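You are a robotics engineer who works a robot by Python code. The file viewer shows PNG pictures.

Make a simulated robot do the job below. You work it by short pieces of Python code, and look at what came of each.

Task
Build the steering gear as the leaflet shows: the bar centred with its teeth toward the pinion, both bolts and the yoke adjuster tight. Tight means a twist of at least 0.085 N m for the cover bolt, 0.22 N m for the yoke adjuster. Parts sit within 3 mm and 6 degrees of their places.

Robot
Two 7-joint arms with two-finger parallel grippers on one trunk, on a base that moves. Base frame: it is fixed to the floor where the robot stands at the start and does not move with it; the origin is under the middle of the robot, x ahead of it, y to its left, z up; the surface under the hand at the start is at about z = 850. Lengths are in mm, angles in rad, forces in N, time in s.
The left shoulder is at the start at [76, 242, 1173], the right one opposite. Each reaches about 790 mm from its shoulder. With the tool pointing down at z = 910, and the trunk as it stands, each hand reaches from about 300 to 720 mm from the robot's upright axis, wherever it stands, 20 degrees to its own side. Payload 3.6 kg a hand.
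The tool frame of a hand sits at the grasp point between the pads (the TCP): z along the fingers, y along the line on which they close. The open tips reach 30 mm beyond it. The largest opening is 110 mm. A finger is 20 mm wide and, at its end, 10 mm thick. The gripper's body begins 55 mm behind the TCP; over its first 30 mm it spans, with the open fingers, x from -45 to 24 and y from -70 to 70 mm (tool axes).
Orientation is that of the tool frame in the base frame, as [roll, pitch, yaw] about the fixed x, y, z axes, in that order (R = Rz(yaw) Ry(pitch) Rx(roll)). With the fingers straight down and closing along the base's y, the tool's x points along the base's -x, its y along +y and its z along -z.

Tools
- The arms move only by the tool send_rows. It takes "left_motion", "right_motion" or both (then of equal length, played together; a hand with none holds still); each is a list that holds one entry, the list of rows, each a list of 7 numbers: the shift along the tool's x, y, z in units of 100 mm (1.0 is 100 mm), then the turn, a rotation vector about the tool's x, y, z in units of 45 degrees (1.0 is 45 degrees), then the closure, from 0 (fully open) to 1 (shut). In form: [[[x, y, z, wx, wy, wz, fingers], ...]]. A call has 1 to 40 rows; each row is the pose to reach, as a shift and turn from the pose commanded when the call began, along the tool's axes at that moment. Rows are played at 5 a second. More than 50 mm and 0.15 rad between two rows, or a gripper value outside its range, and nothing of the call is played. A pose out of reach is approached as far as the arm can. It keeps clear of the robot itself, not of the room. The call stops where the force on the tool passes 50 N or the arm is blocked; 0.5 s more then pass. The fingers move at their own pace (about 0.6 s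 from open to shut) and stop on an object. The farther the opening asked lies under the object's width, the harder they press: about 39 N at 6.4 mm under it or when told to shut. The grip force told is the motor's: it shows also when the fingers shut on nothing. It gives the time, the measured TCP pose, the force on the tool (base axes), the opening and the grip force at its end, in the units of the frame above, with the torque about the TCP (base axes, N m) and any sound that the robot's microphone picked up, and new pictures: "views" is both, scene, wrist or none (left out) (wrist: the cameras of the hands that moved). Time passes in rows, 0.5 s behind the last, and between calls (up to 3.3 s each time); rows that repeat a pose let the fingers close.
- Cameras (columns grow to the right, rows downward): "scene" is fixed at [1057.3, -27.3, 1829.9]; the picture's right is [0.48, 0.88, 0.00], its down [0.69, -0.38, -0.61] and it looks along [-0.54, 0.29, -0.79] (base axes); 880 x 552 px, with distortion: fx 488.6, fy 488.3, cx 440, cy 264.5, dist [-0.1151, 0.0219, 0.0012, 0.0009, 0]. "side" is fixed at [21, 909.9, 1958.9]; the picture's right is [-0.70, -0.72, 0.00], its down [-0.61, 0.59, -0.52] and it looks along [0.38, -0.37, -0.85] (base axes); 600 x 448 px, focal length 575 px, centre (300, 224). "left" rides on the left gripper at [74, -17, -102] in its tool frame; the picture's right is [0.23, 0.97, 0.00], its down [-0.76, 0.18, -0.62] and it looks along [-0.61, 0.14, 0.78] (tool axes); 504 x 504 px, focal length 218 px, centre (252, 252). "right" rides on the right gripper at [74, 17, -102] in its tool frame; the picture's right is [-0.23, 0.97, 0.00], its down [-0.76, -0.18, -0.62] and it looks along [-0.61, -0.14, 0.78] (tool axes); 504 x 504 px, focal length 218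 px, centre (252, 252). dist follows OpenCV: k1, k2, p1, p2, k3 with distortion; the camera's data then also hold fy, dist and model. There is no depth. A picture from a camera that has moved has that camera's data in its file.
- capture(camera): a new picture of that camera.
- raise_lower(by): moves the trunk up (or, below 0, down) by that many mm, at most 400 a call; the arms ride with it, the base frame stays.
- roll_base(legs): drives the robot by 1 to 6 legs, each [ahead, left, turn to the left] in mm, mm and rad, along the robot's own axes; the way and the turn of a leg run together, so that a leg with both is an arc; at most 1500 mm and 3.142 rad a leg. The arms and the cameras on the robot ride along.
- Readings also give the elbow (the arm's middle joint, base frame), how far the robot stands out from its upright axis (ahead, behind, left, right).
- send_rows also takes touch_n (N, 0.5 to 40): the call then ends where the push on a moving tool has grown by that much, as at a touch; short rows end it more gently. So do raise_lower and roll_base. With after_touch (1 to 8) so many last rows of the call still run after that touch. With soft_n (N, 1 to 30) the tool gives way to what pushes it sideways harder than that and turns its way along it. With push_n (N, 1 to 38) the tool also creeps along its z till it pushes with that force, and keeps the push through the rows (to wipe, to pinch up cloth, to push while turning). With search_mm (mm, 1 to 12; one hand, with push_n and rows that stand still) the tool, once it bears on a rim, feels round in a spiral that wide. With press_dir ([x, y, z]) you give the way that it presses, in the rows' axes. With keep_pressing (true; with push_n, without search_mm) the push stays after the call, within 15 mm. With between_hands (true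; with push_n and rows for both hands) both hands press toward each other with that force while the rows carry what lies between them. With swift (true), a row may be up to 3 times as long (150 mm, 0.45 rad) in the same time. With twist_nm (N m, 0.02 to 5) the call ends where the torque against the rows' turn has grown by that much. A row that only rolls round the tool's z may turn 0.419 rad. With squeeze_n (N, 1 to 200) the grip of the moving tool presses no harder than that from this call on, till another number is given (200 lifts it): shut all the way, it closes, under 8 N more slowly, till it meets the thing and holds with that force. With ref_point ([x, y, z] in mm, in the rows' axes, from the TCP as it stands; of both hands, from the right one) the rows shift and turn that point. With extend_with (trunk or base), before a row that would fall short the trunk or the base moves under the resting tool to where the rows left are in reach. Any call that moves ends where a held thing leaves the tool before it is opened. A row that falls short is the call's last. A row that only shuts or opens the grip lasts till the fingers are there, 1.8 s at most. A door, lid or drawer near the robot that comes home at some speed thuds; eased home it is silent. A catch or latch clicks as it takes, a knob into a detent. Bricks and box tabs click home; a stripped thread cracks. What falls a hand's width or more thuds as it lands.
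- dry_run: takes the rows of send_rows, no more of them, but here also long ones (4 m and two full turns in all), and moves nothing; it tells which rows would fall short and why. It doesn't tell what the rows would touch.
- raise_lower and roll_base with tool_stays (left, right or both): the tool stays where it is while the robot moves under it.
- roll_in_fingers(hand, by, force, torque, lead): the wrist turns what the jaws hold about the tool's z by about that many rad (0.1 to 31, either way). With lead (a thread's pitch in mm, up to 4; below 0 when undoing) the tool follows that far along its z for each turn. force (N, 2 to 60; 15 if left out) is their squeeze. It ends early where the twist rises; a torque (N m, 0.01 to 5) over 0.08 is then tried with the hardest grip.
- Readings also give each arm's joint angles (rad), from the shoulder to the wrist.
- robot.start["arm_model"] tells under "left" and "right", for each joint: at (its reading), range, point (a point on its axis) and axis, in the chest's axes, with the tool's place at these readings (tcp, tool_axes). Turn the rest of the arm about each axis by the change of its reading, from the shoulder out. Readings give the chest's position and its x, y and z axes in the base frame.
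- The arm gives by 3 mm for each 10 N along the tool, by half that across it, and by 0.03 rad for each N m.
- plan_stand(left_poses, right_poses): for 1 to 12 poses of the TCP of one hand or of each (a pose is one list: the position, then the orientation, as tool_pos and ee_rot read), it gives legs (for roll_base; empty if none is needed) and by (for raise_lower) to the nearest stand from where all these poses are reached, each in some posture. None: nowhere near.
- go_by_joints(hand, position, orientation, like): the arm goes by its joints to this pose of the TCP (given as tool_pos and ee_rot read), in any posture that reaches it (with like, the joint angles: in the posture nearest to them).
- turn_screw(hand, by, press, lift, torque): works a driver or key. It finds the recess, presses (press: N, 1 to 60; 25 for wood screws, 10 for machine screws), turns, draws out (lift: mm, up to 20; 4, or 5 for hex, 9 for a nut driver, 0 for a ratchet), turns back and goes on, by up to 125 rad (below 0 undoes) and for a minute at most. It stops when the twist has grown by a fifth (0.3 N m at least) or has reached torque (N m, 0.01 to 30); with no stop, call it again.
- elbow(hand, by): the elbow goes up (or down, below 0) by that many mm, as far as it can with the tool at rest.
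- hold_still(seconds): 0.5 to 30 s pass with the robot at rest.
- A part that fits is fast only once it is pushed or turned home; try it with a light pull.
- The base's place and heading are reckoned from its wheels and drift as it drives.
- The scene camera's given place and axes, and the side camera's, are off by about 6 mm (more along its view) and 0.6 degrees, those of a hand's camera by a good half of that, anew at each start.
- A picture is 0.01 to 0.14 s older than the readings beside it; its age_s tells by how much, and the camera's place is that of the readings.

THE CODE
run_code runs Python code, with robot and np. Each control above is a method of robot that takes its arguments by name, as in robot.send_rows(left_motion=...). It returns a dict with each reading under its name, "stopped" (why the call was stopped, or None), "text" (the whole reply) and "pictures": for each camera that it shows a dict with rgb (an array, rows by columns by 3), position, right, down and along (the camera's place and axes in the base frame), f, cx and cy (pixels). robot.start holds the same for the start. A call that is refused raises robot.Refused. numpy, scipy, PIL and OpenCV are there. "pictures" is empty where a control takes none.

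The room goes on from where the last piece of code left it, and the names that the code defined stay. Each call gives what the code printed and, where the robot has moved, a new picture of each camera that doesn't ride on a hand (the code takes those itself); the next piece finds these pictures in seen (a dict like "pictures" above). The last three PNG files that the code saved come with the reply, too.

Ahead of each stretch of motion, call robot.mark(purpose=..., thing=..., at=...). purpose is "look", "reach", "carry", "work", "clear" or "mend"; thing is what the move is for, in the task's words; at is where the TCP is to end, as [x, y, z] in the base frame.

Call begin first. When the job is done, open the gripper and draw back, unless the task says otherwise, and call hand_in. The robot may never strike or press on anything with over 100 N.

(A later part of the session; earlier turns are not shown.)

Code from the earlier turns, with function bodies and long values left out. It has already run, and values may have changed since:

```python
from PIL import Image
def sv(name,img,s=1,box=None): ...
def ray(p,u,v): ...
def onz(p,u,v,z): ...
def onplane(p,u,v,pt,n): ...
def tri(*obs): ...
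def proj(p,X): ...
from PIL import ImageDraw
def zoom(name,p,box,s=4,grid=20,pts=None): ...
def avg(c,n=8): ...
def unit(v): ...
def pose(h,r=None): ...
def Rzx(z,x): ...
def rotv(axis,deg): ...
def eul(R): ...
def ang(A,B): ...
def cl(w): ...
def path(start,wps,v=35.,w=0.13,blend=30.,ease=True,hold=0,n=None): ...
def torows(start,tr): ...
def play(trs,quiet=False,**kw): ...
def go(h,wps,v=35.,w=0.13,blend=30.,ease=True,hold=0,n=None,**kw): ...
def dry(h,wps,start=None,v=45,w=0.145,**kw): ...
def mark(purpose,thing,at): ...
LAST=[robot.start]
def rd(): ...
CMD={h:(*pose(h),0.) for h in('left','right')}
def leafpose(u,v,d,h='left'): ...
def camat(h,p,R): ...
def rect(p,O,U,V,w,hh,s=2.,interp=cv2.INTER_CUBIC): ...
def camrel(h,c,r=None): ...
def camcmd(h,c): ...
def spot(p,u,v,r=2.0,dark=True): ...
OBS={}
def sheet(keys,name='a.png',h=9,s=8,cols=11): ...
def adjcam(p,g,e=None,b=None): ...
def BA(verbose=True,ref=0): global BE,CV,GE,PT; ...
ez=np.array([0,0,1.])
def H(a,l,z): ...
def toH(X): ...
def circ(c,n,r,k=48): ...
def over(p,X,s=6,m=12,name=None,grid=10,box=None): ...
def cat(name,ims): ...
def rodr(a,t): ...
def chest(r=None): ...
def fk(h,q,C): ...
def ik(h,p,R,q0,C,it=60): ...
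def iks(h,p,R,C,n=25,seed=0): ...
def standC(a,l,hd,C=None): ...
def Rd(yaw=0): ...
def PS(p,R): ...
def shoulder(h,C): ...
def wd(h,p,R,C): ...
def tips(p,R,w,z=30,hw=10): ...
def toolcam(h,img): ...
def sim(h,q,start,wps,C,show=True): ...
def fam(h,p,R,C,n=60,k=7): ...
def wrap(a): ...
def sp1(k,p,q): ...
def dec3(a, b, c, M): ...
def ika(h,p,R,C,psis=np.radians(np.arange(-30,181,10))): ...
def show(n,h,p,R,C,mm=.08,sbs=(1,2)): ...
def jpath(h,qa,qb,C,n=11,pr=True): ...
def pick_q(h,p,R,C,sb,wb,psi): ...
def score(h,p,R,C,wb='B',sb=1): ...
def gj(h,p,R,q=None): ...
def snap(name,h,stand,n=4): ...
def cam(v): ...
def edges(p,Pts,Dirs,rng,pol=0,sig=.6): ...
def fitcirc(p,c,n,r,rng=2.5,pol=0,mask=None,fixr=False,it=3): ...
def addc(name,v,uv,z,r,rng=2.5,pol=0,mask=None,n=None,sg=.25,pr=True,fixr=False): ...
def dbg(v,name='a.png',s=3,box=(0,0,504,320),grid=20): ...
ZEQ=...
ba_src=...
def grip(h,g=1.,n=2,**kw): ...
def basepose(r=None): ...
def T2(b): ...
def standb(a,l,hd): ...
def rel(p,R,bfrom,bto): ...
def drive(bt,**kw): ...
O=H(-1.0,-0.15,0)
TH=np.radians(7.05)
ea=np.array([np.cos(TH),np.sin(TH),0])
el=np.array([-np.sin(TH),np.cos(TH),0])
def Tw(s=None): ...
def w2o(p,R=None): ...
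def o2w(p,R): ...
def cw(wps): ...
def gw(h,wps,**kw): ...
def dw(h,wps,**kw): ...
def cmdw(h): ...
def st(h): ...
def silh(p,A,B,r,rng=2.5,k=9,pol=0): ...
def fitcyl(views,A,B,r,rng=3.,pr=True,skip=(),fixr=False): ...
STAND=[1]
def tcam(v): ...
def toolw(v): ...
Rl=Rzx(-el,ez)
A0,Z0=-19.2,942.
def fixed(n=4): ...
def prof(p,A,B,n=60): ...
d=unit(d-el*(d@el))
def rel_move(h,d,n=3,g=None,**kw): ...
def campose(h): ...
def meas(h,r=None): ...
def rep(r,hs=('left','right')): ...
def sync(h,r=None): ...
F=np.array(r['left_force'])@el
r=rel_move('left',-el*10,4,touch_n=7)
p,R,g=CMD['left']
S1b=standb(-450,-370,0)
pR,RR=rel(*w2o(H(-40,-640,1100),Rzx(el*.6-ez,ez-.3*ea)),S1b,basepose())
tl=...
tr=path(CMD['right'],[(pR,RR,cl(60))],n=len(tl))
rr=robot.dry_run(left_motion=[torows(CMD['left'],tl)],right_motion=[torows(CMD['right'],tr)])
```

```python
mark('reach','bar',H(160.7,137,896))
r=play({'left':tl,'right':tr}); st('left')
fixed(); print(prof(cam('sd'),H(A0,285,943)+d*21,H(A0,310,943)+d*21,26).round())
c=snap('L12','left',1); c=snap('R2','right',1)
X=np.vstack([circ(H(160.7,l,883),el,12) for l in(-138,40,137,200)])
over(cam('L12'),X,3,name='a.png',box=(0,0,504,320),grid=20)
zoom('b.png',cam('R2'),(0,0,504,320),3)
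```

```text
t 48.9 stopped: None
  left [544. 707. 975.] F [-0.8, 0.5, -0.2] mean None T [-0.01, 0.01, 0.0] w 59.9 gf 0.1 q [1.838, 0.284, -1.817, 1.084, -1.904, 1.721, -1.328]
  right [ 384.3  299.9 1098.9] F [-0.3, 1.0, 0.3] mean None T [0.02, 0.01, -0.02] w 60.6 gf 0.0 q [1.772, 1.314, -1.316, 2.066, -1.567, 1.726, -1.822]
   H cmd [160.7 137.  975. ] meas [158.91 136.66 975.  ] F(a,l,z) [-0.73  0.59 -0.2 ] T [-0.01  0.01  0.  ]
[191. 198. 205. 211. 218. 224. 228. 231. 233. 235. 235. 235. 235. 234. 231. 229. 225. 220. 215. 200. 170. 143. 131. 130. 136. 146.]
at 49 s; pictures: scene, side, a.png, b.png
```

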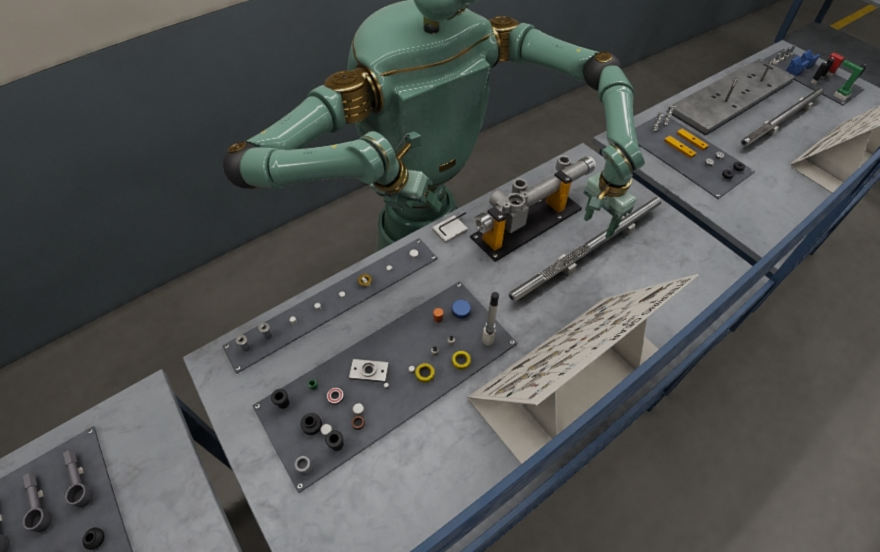

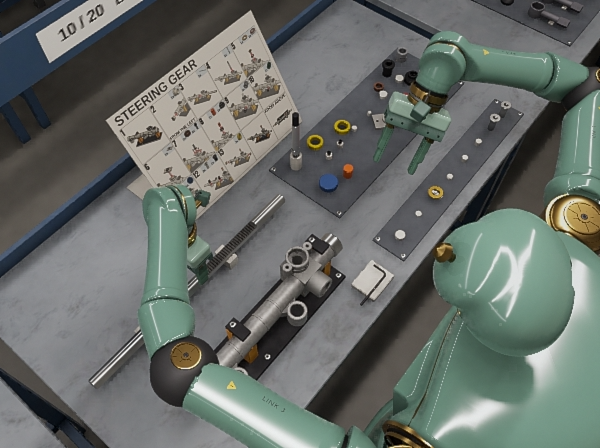

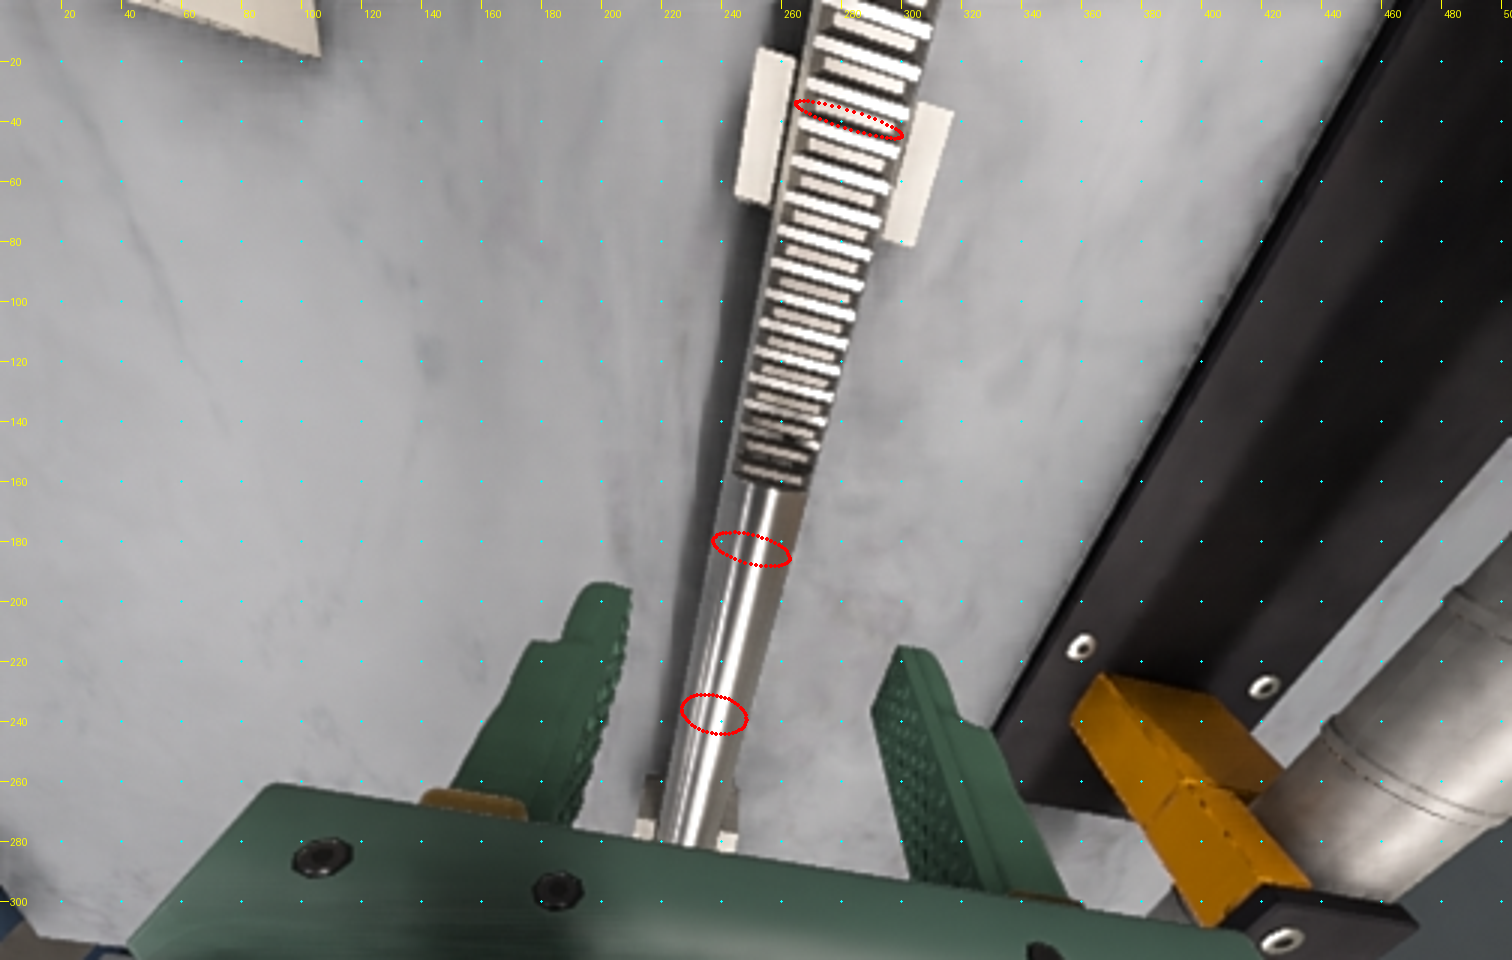

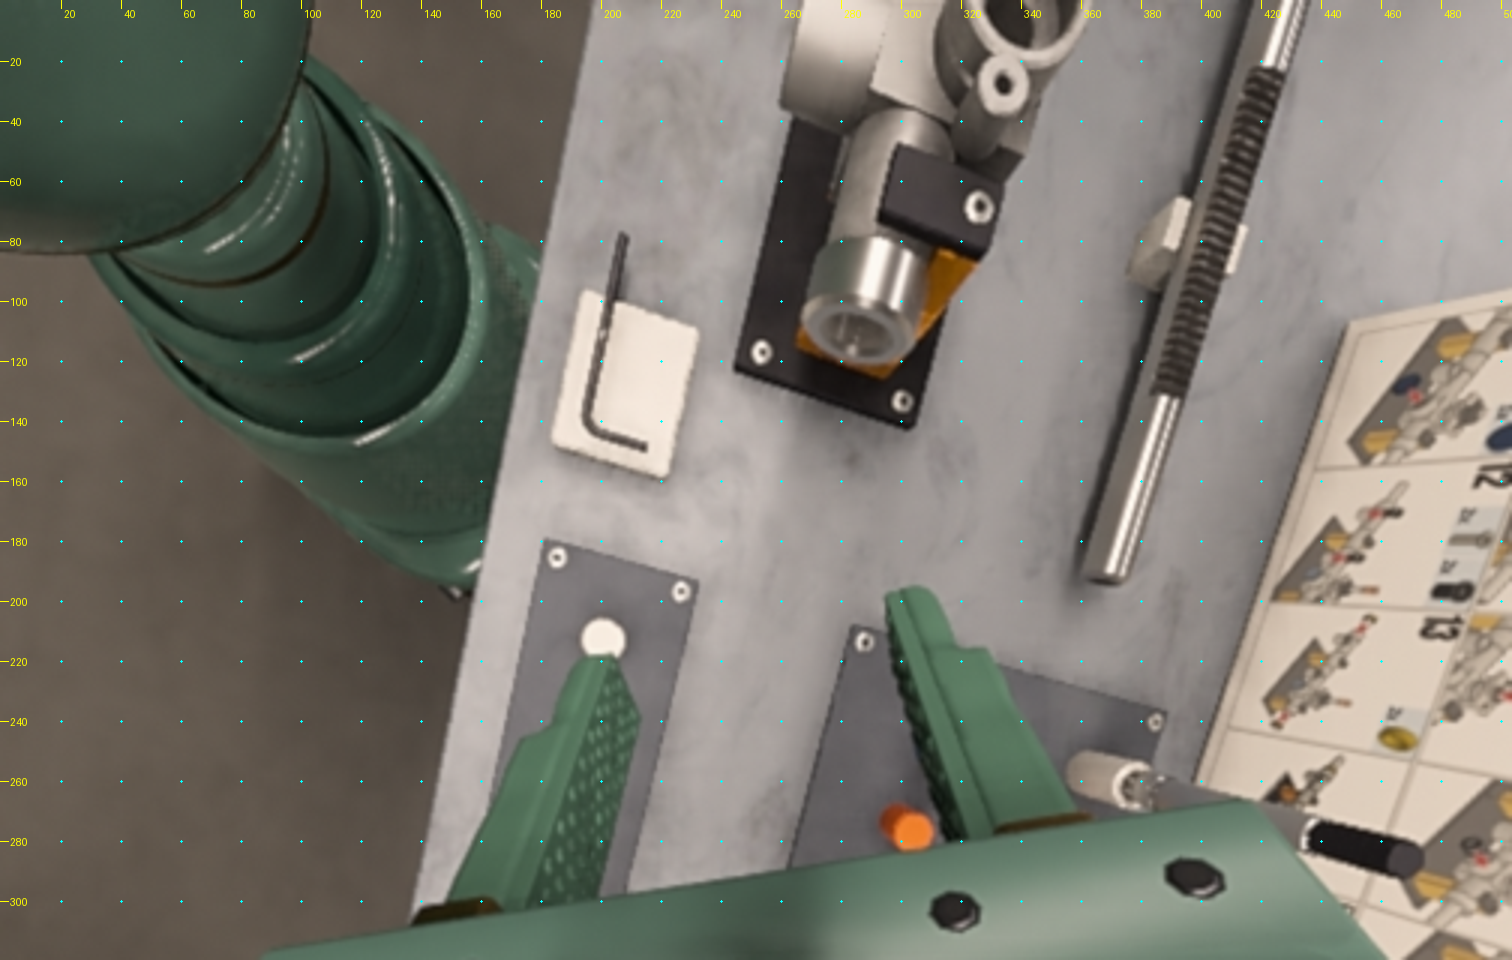

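```python
FO={'left':[((1,-1,110.1),(170.2,187.8)),((-1,-1,110.1),(170.2,213.5)),((1,1,110.1),(332.3,221.8)),((-1,1,110.1),(321.5,242.3)),((1,-1,59.9),(210,196)),((1,1,59.9),(299,214.8)),((-1,1,59.9),(289.8,236.5))],
'right':[((1,-1,109.9),(170.8,223.8)),((-1,-1,109.9),(182.3,244.8)),((1,1,109.9),(333.8,189.3)),((-1,1,109.9),(334,215)),((1,-1,60.6),(204.5,217.3)),((-1,-1,60.6),(213,238)),((1,1,60.6),(294.5,197))]}
def fres(x,f):
    out=[(f-[10,30,0])/[1,.4,.3]]
    for i,h in((2,'left'),(3,'right')):
        c=adjcam(toolcam(h,None),x[6*i:6*i+6]); X=[[sx*f[0],sy*(w/2+f[2]),f[1]] for (sx,sy,w),_ in FO[h]]
        out.append(((proj(c,X)-[uv for _,uv in FO[h]])/.6).ravel())
    return np.concatenate(out)
ba_src=ba_src.replace("np.ravel(X0)])","np.ravel(X0),[10,30,0]])").replace("for g in zg])","for g in zg]+[fres(x,x[-3:])])").replace("        print(GE,BE)","        print(GE,BE,'finger',x[-3:],fres(x,x[-3:])[3:].std()*.6)")
exec(ba_src)
v='R2'
for n,uv,z,r,pol in[('hR',(334,27.5),991,3,1),('clR',(326,68.5),973,4.5,-1),('fA',(253.3,117),858,4.5,-1),('fD',(300.3,133),858,4.5,-1),('tA',(226.5,196.7),854,4.5,-1),('tB',(185,185.3),854,4.5,-1),('sA',(287.7,213.3),854,4.5,-1),('sB',(384.7,240),854,4.5,-1),('orange',(304,276.7),882,11,-1),('pin',(468,286.5),1034,6,0)]:
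    addc(n,v,uv,z,r,1.5,pol,sg=.3,pr=False)
OBS[('pin',v)]=(468,286.3,.5); OBS[('fD','scene')]=(494.5,255.2)
v='L12'
for n,uv,z,r,pol in[('fB',(360,215),858,4.5,-1),('fC',(421,228.5),858,4.5,-1),('clL',(427,313),973,4.5,-1)]: addc(n,v,uv,z,r,1.5,pol,sg=.3,pr=False)
ZEQ.append(['fA','fB','fC','fD']); OBS.pop(('barL','L0'));OBS.pop(('barL','scene'));OBS.pop(('barL','side'));ZEQ.remove(['barR','barL'])
BA()
for n in('pb','hR','hL','clR','clL','ear1','ear2','fA','fB','fC','fD','tA','bush','pin'): print(n,toH(PT[n]))
fitcyl(['L6','L12','side','scene'],H(160.5,140,882),H(160.5,200,882),12)
fitcyl(['R2','side','scene','R0'],H(160.5,-130,882),H(160.5,-70,882),12)
fitcyl(['R2','side','scene','L0'],H(-19,-88,943),H(-19,-74,943),23.4)
for l in(-90,-92,-94):
    c,r,s=fitcirc(cam('R2'),H(-19,l,943),el,23,3,0,mask=lambda d:d[2]>.2); c2,r2,s2_=fitcirc(cam('R2'),H(-19,l,943),el,15,3,0); print(toH(c),r,s,toH(c2),r2,s2_)
zoom('a.png',cam('R2'),(255,70,320,135),14,10)
ims=[Image.fromarray(rect(cam(v),H(140,-150,zz),el,ea,575,42,2.7)) for v,zz in(('side',888),('scene',888),('R2',890),('L12',892),('R1',890),('L6',890))]
o=np.vstack([np.array(i) for i in ims]); im=Image.fromarray(o); dr=ImageDraw.Draw(im)
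for l in range(-140,420,20): dr.line([(l+150)*2.7,0,(l+150)*2.7,o.shape[0]],fill=(255,255,0) if l%100==0 else (0,160,160)); dr.text(((l+150)*2.7+2,2),str(l),fill=(255,255,0))
im.save('b.png')
```

```text
{'scene': array([5.19, 6.  , 7.35, 0.31, 0.26, 0.58]), 'side': array([-1.11,  0.99,  7.82,  0.03, -0.06, -0.27]), 'left': array([-0.65,  0.91, -0.65, -0.05, -0.03,  0.07]), 'right': array([ 1.14, -1.22,  0.2 , -0.43, -0.13,  0.04])} {1: array([ 4.94, -5.03,  0.58])} finger [ 9.27 29.65  0.41] 0.2525070331288973
L0 rms 0.32 []
L12 rms 0.06 []
L3 rms 0.17 []
L4 rms 0.27 []
L6 rms 0.10 []
L7 rms 0.76 [('blue', 1.0), ('clL', 1.0), ('ear1', 1.1)]
R0 rms 0.27 []
R1 rms 0.17 []
R2 rms 0.18 []
scene rms 0.32 []
side rms 0.32 []
pb [  1.02  -0.31 990.19]
hR [  1.11 -30.24 990.06]
hL [  1.26  29.81 990.14]
clR [  8.94 -55.36 973.25]
clL [  9.16 174.19 973.38]
ear1 [-59.2   74.76 958.37]
ear2 [-59.15 238.02 958.41]
fA [-49.79 -75.08 859.43]
fB [ 30.65 154.07 859.4 ]
fC [-48.92 154.23 859.39]
fD [ 29.98 -75.3  859.36]
tA [ -61.84 -203.29  855.16]
bush [  89.73 -383.41  882.03]
pin [ 206.47 -244.59 1034.03]
cyl [160.21 170.   879.58] r 10.49 [(('L6', 0), -1.5, 1.3), (('L6', 1), -0.2, 0.4), (('L12', 0), 0.0, 0.2), (('L12', 1), -0.0, 0.3), (('side', 0), -0.4, 0.5), (('side', 1), 0.3, 0.6), (('scene', 0), -2.6, 0.5), (('scene', 1), 0.5, 0.5)]
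cyl [ 161.72 -100.    879.73] r 12.35 [(('R2', 0), -2.2, 0.4), (('R2', 1), -0.2, 0.4), (('side', 0), -0.3, 0.5), (('side', 1), 0.5, 0.7), (('scene', 0), 0.5, 0.5), (('scene', 1), 0.2, 0.5), (('R0', 0), 0.1, 0.6), (('R0', 1), -1.6, 0.6)]
cyl [-17.79 -81.   942.1 ] r 23.54 [(('R2', 0), 0.5, 1.0), (('R2', 1), 0.2, 0.6), (('side', 0), -1.1, 0.8), (('side', 1), 0.1, 0.4), (('scene', 0), 0.0, 0.5), (('scene', 1), -0.1, 0.5), (('L0', 0), 0.1, 0.5), (('L0', 1), -0.3, 0.5)]
[-18.98 -90.   938.86] 26.311410093313032 1.295820562735253 [-20.25 -90.   939.65] 14.56497051205339 0.43926433831522904
[-17.85 -92.   940.45] 24.59174247044805 0.43209327227751543 [-20.87 -92.   943.45] 14.35980889185456 0.5350181532699003
[-18.51 -94.   944.31] 24.24862011279987 0.4235890088560355 [-17.7 -94.  941.1] 15.164923013599255 0.43342940600956975
at 49 s; pictures: a.png, b.png
```

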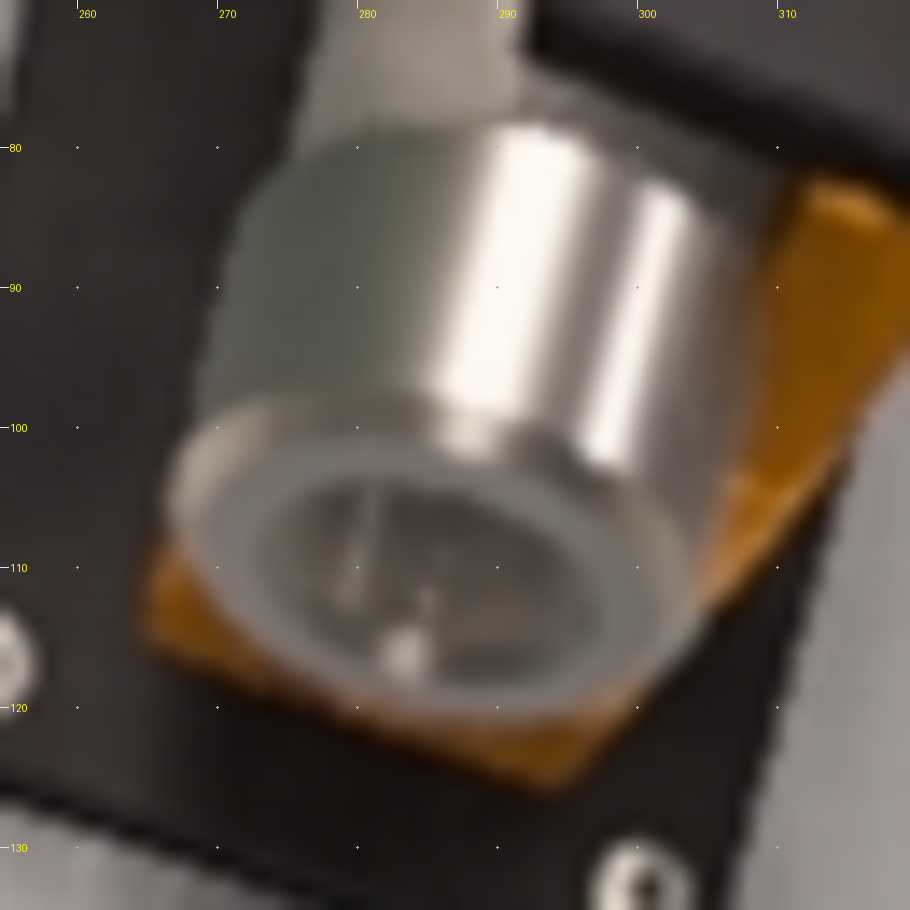

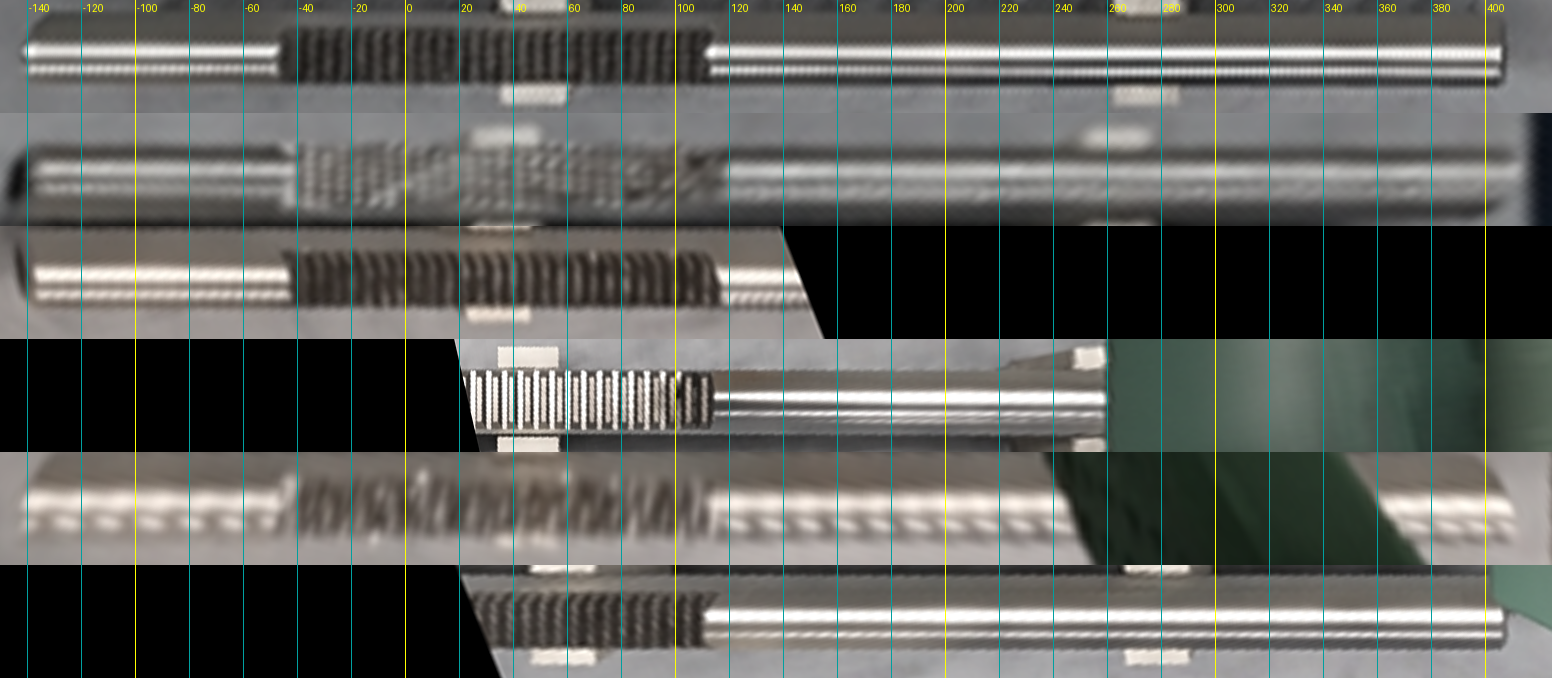

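```python
def setH(o,th):
    global O,TH,ea,el
    O=np.array([o[0],o[1],0.]); TH=np.radians(th); ea=np.array([np.cos(TH),np.sin(TH),0]); el=np.array([-np.sin(TH),np.cos(TH),0])
setH((PT['hR']+PT['hL'])/2,6.95)
# roll of the teeth: lateral extent of tips and roots
im=[rect(cam('L12'),H(145,25,z),el,ea,60,32,12) for z in(886.5,891)]; sv('a.png',np.hstack(im))
print(toH(toolw('L12')[0]))
fitcyl(['L12','side'],H(160,125,880),H(160,200,880),12,fixr=True)
r=gw('left',[(H(160.3,135.5,894),Rd(90),cl(40))],v=25)
r=grip('left',1.,1); st('left')
c=snap('L13','left',1); zoom('b.png',cam('L13'),(130,0,380,300),4)
```

```text
[159.18 136.23 975.2 ]
cyl [160.37 162.5  878.85] r 12.00 [(('L12', 0), 1.2, 0.2), (('L12', 1), 0.0, 0.3), (('side', 1), 0.1, 0.7)]
t 50.8 stopped: None
  left [542.9 706.8 893.8] F [0.2, -0.5, -1.5] mean None T [-0.01, 0.03, -0.02] w 39.8 gf 0.0 q [1.684, 0.257, -1.826, 1.03, -1.932, 1.574, -1.276]
   H cmd [160.3 135.5 894. ] meas [158.11 136.01 893.8 ] F(a,l,z) [ 0.14 -0.52 -1.5 ] T [-0.01  0.03 -0.02]
t 51.4 stopped: None
  left [546.7 706.5 895.5] F [7.3, -0.9, 0.8] mean [4.85, 0.0, 0.42] T [0.02, -0.01, -0.03] w 24.5 gf 39.3 q [1.684, 0.253, -1.826, 1.019, -1.932, 1.574, -1.283]
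   H cmd [160.3 135.5 894. ] meas [161.85 135.29 895.5 ] F(a,l,z) [ 7.14 -1.78  0.8 ] T [ 0.02 -0.01 -0.03]
at 51 s; pictures: scene, side, a.png, b.png
```

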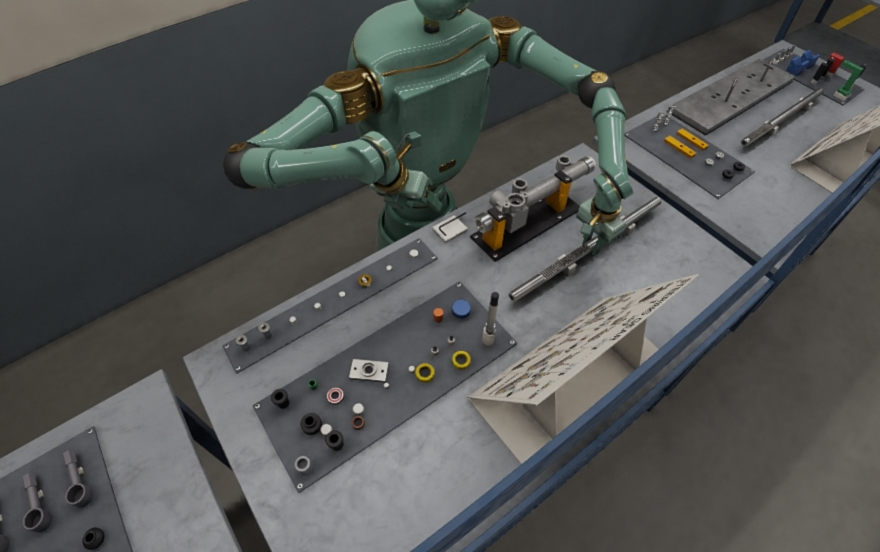

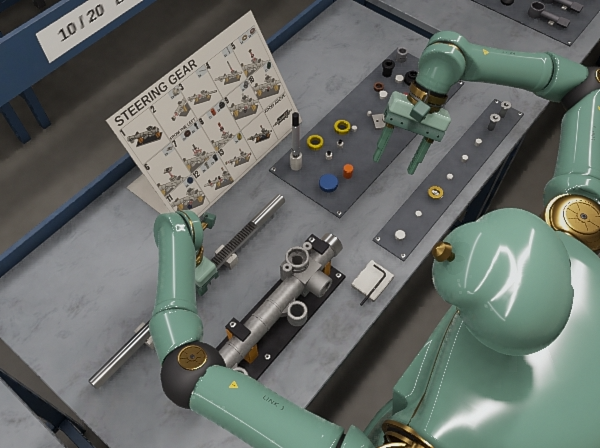

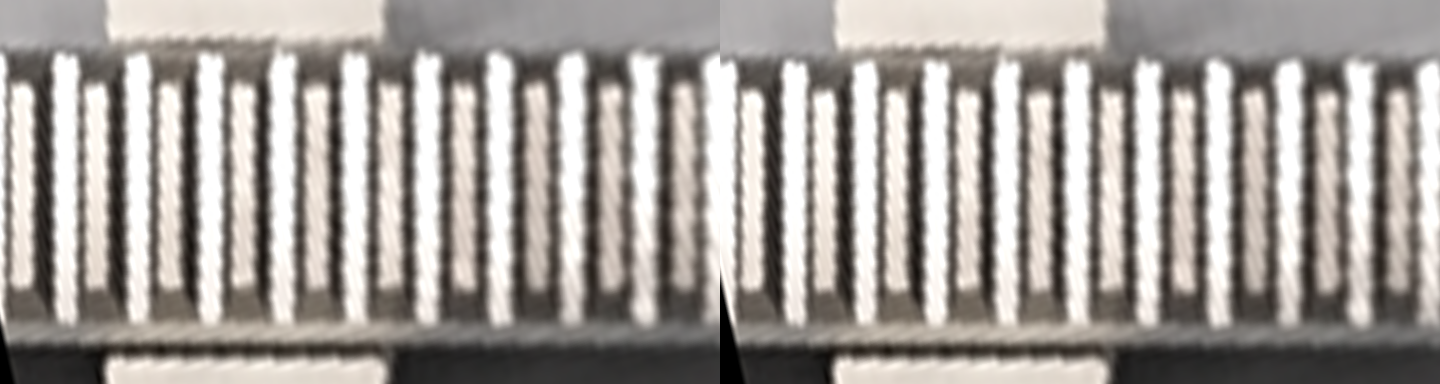

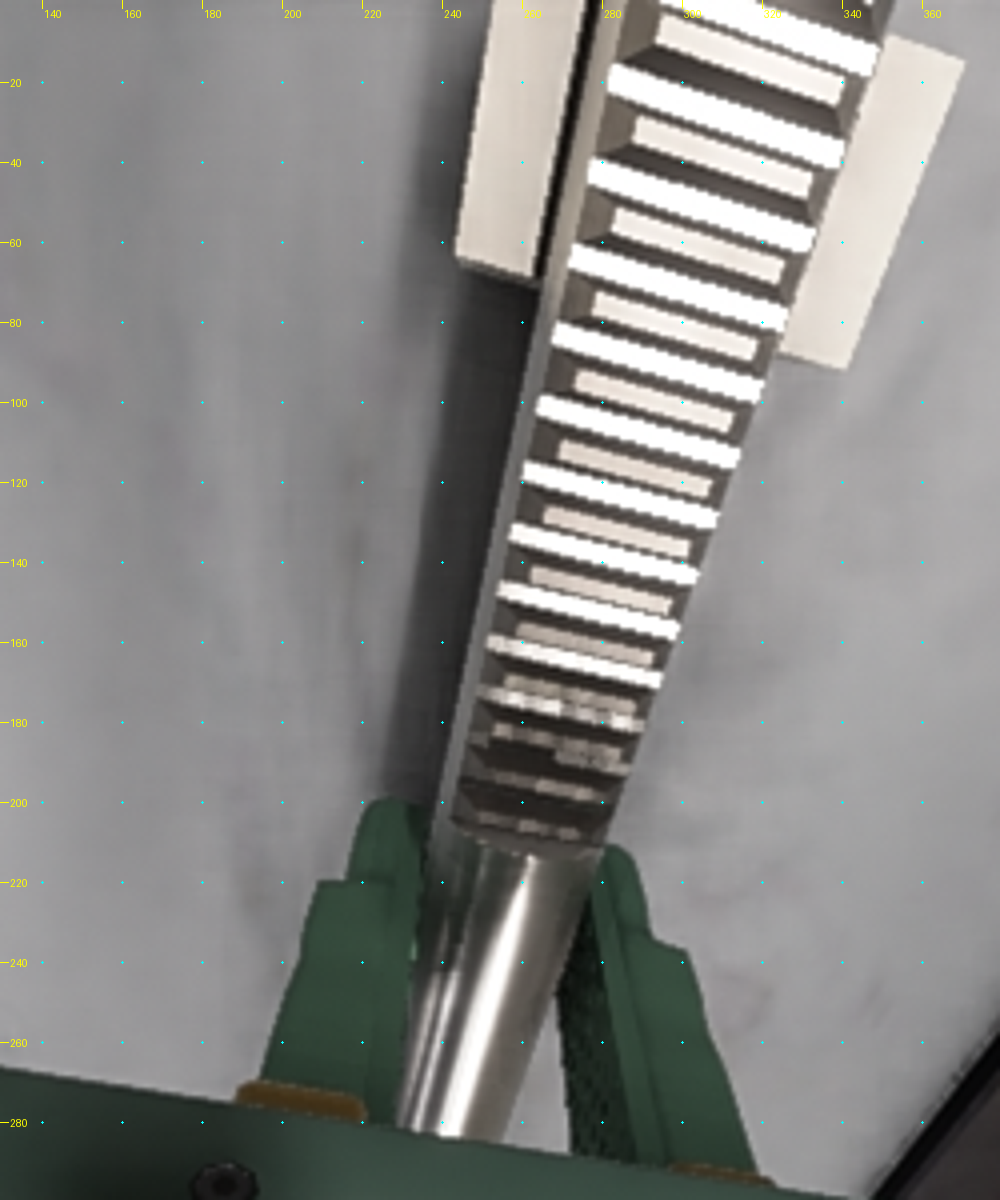

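```python
pL,RL=rel(*w2o(H(-19,-400,1040),Rd(90)),S1b,basepose())
wps=cw([(H(162,135.5,925),Rd(90)),(H(150,125,1030),Rd(90))])+[(pL,RL)]
rr=dry('left',wps)
mark('carry','bar',H(-19,-380,957))
if 'every row' in rr['text']:
    r=go('left',wps,v=[12,22,25],w=.1,blend=45,hold=1); st('left')
    c=snap('L14','left',1); zoom('b.png',cam('L14'),(130,0,380,300),4)
```

```text
8 rows: every row is in reach
t 56.4 stopped: None
  left [ 376.6  539.6 1040.1] F [-0.4, 0.6, -19.9] mean None T [0.02, -0.03, 0.0] w 24.5 gf 38.9 q [1.937, 0.157, -1.625, 1.705, -1.951, 1.845, -0.632]
   H cmd [ -24.62  -11.54 1040.  ] meas [ -25.71  -11.7  1040.1 ] F(a,l,z) [ -0.32   0.64 -19.9 ] T [ 0.02 -0.03  0.  ]
at 56 s; pictures: scene, side, b.png
```

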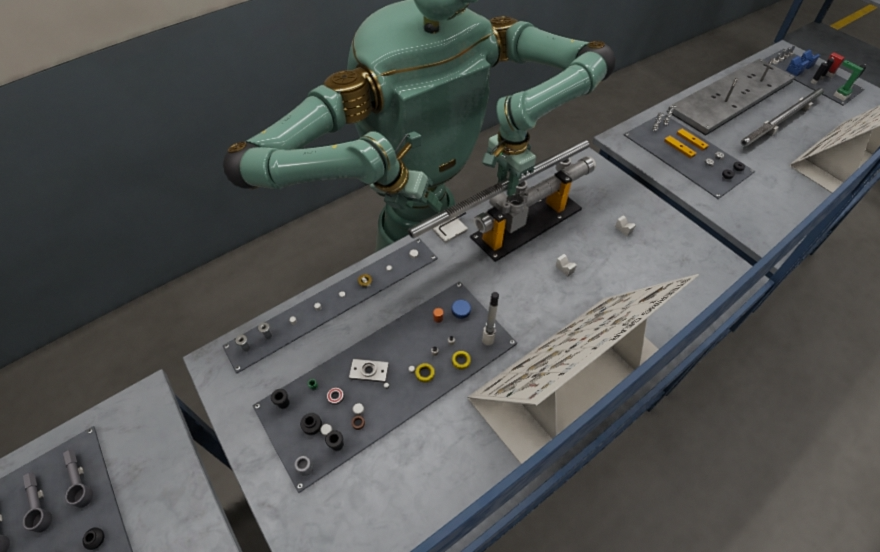

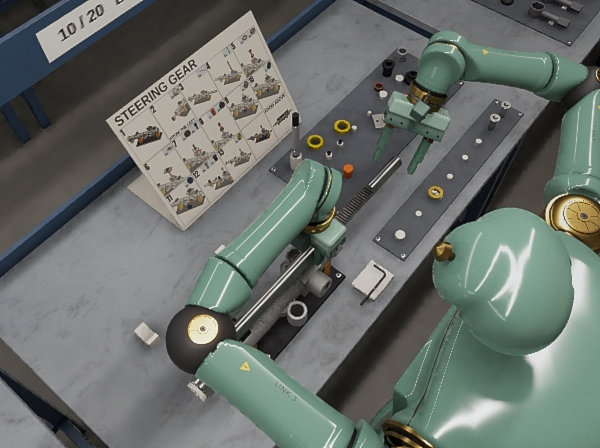

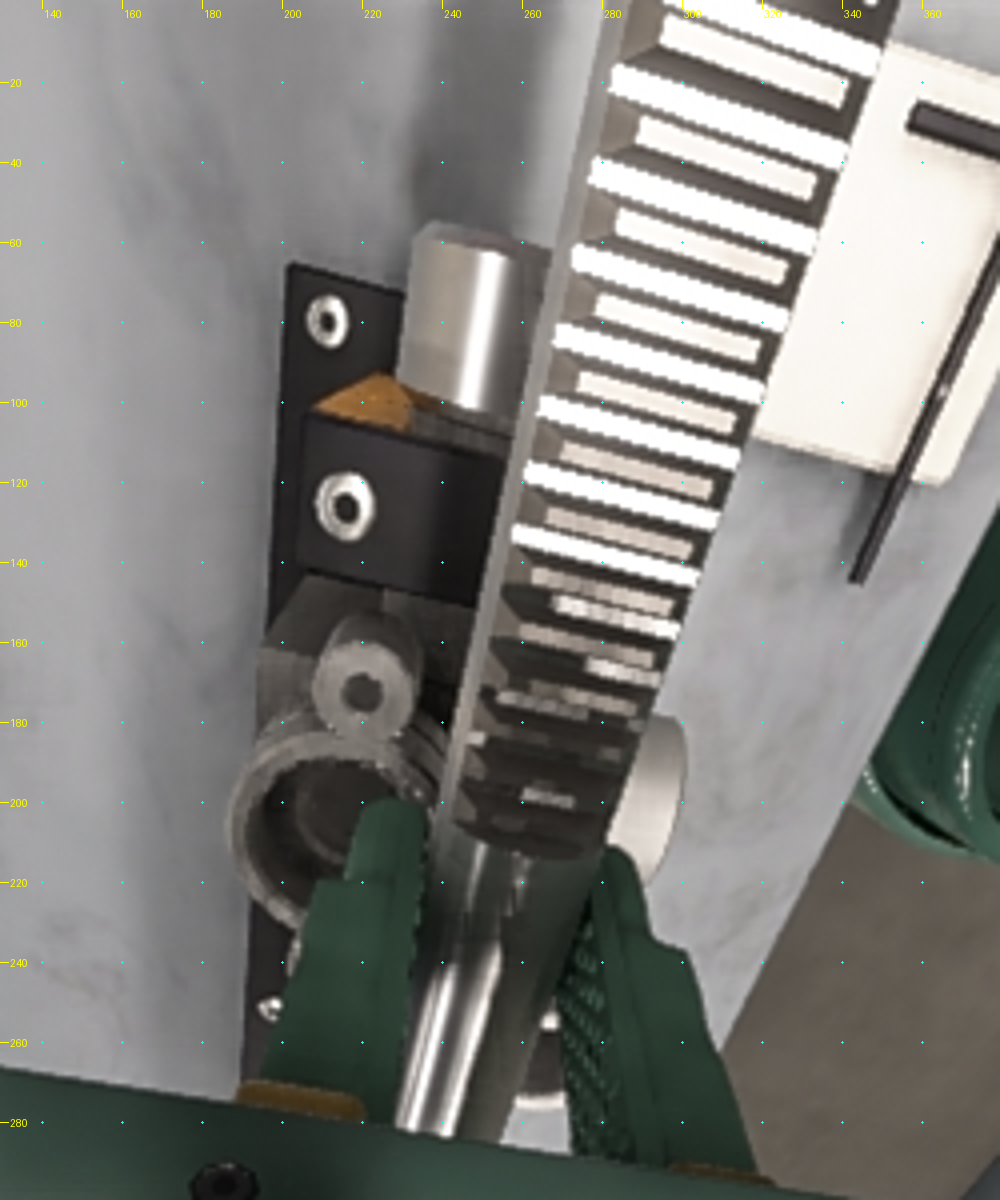

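```python
r=drive(S1b); STAND[0]=2; BE[2]=BE[1].copy()
c=snap('L15','left',2); c=snap('R3','right',2); fixed()
zoom('a.png',cam('L15'),(0,0,504,320),3); zoom('b.png',cam('R3'),(0,0,504,320),3)
tc=tcam('L14')
sv('c.png',np.hstack([rect(tc,np.array([40,-16,z]),np.array([1.,0,0]),np.array([0,1.,0]),45,32,14) for z in(14,9,5)]))
```

```text
left cmd-meas [ 5.47 -2.22  0.4 ] 0.0033
right cmd-meas [ 1.47 -3.73  0.6 ] 0.0069
t 59.6 stopped: None
  left [ 425.2  152.  1039.6] F [1.0, -0.7, -20.2] mean None T [-0.03, -0.04, -0.02] w 24.5 gf 39.0 q [1.937, 0.159, -1.625, 1.707, -1.951, 1.845, -0.63]
  right [ 435.8  -88.2 1099.4] F [0.0, 0.2, -0.6] mean None T [0.01, -0.03, -0.01] w 60.6 gf 0.1 q [1.77, 1.314, -1.316, 2.068, -1.567, 1.723, -1.82]
base [  5.9  125.6    0.12] H [-446.77 -373.14    0.  ] -0.24639379696936808
at 60 s; pictures: scene, side, a.png, b.png, c.png
```

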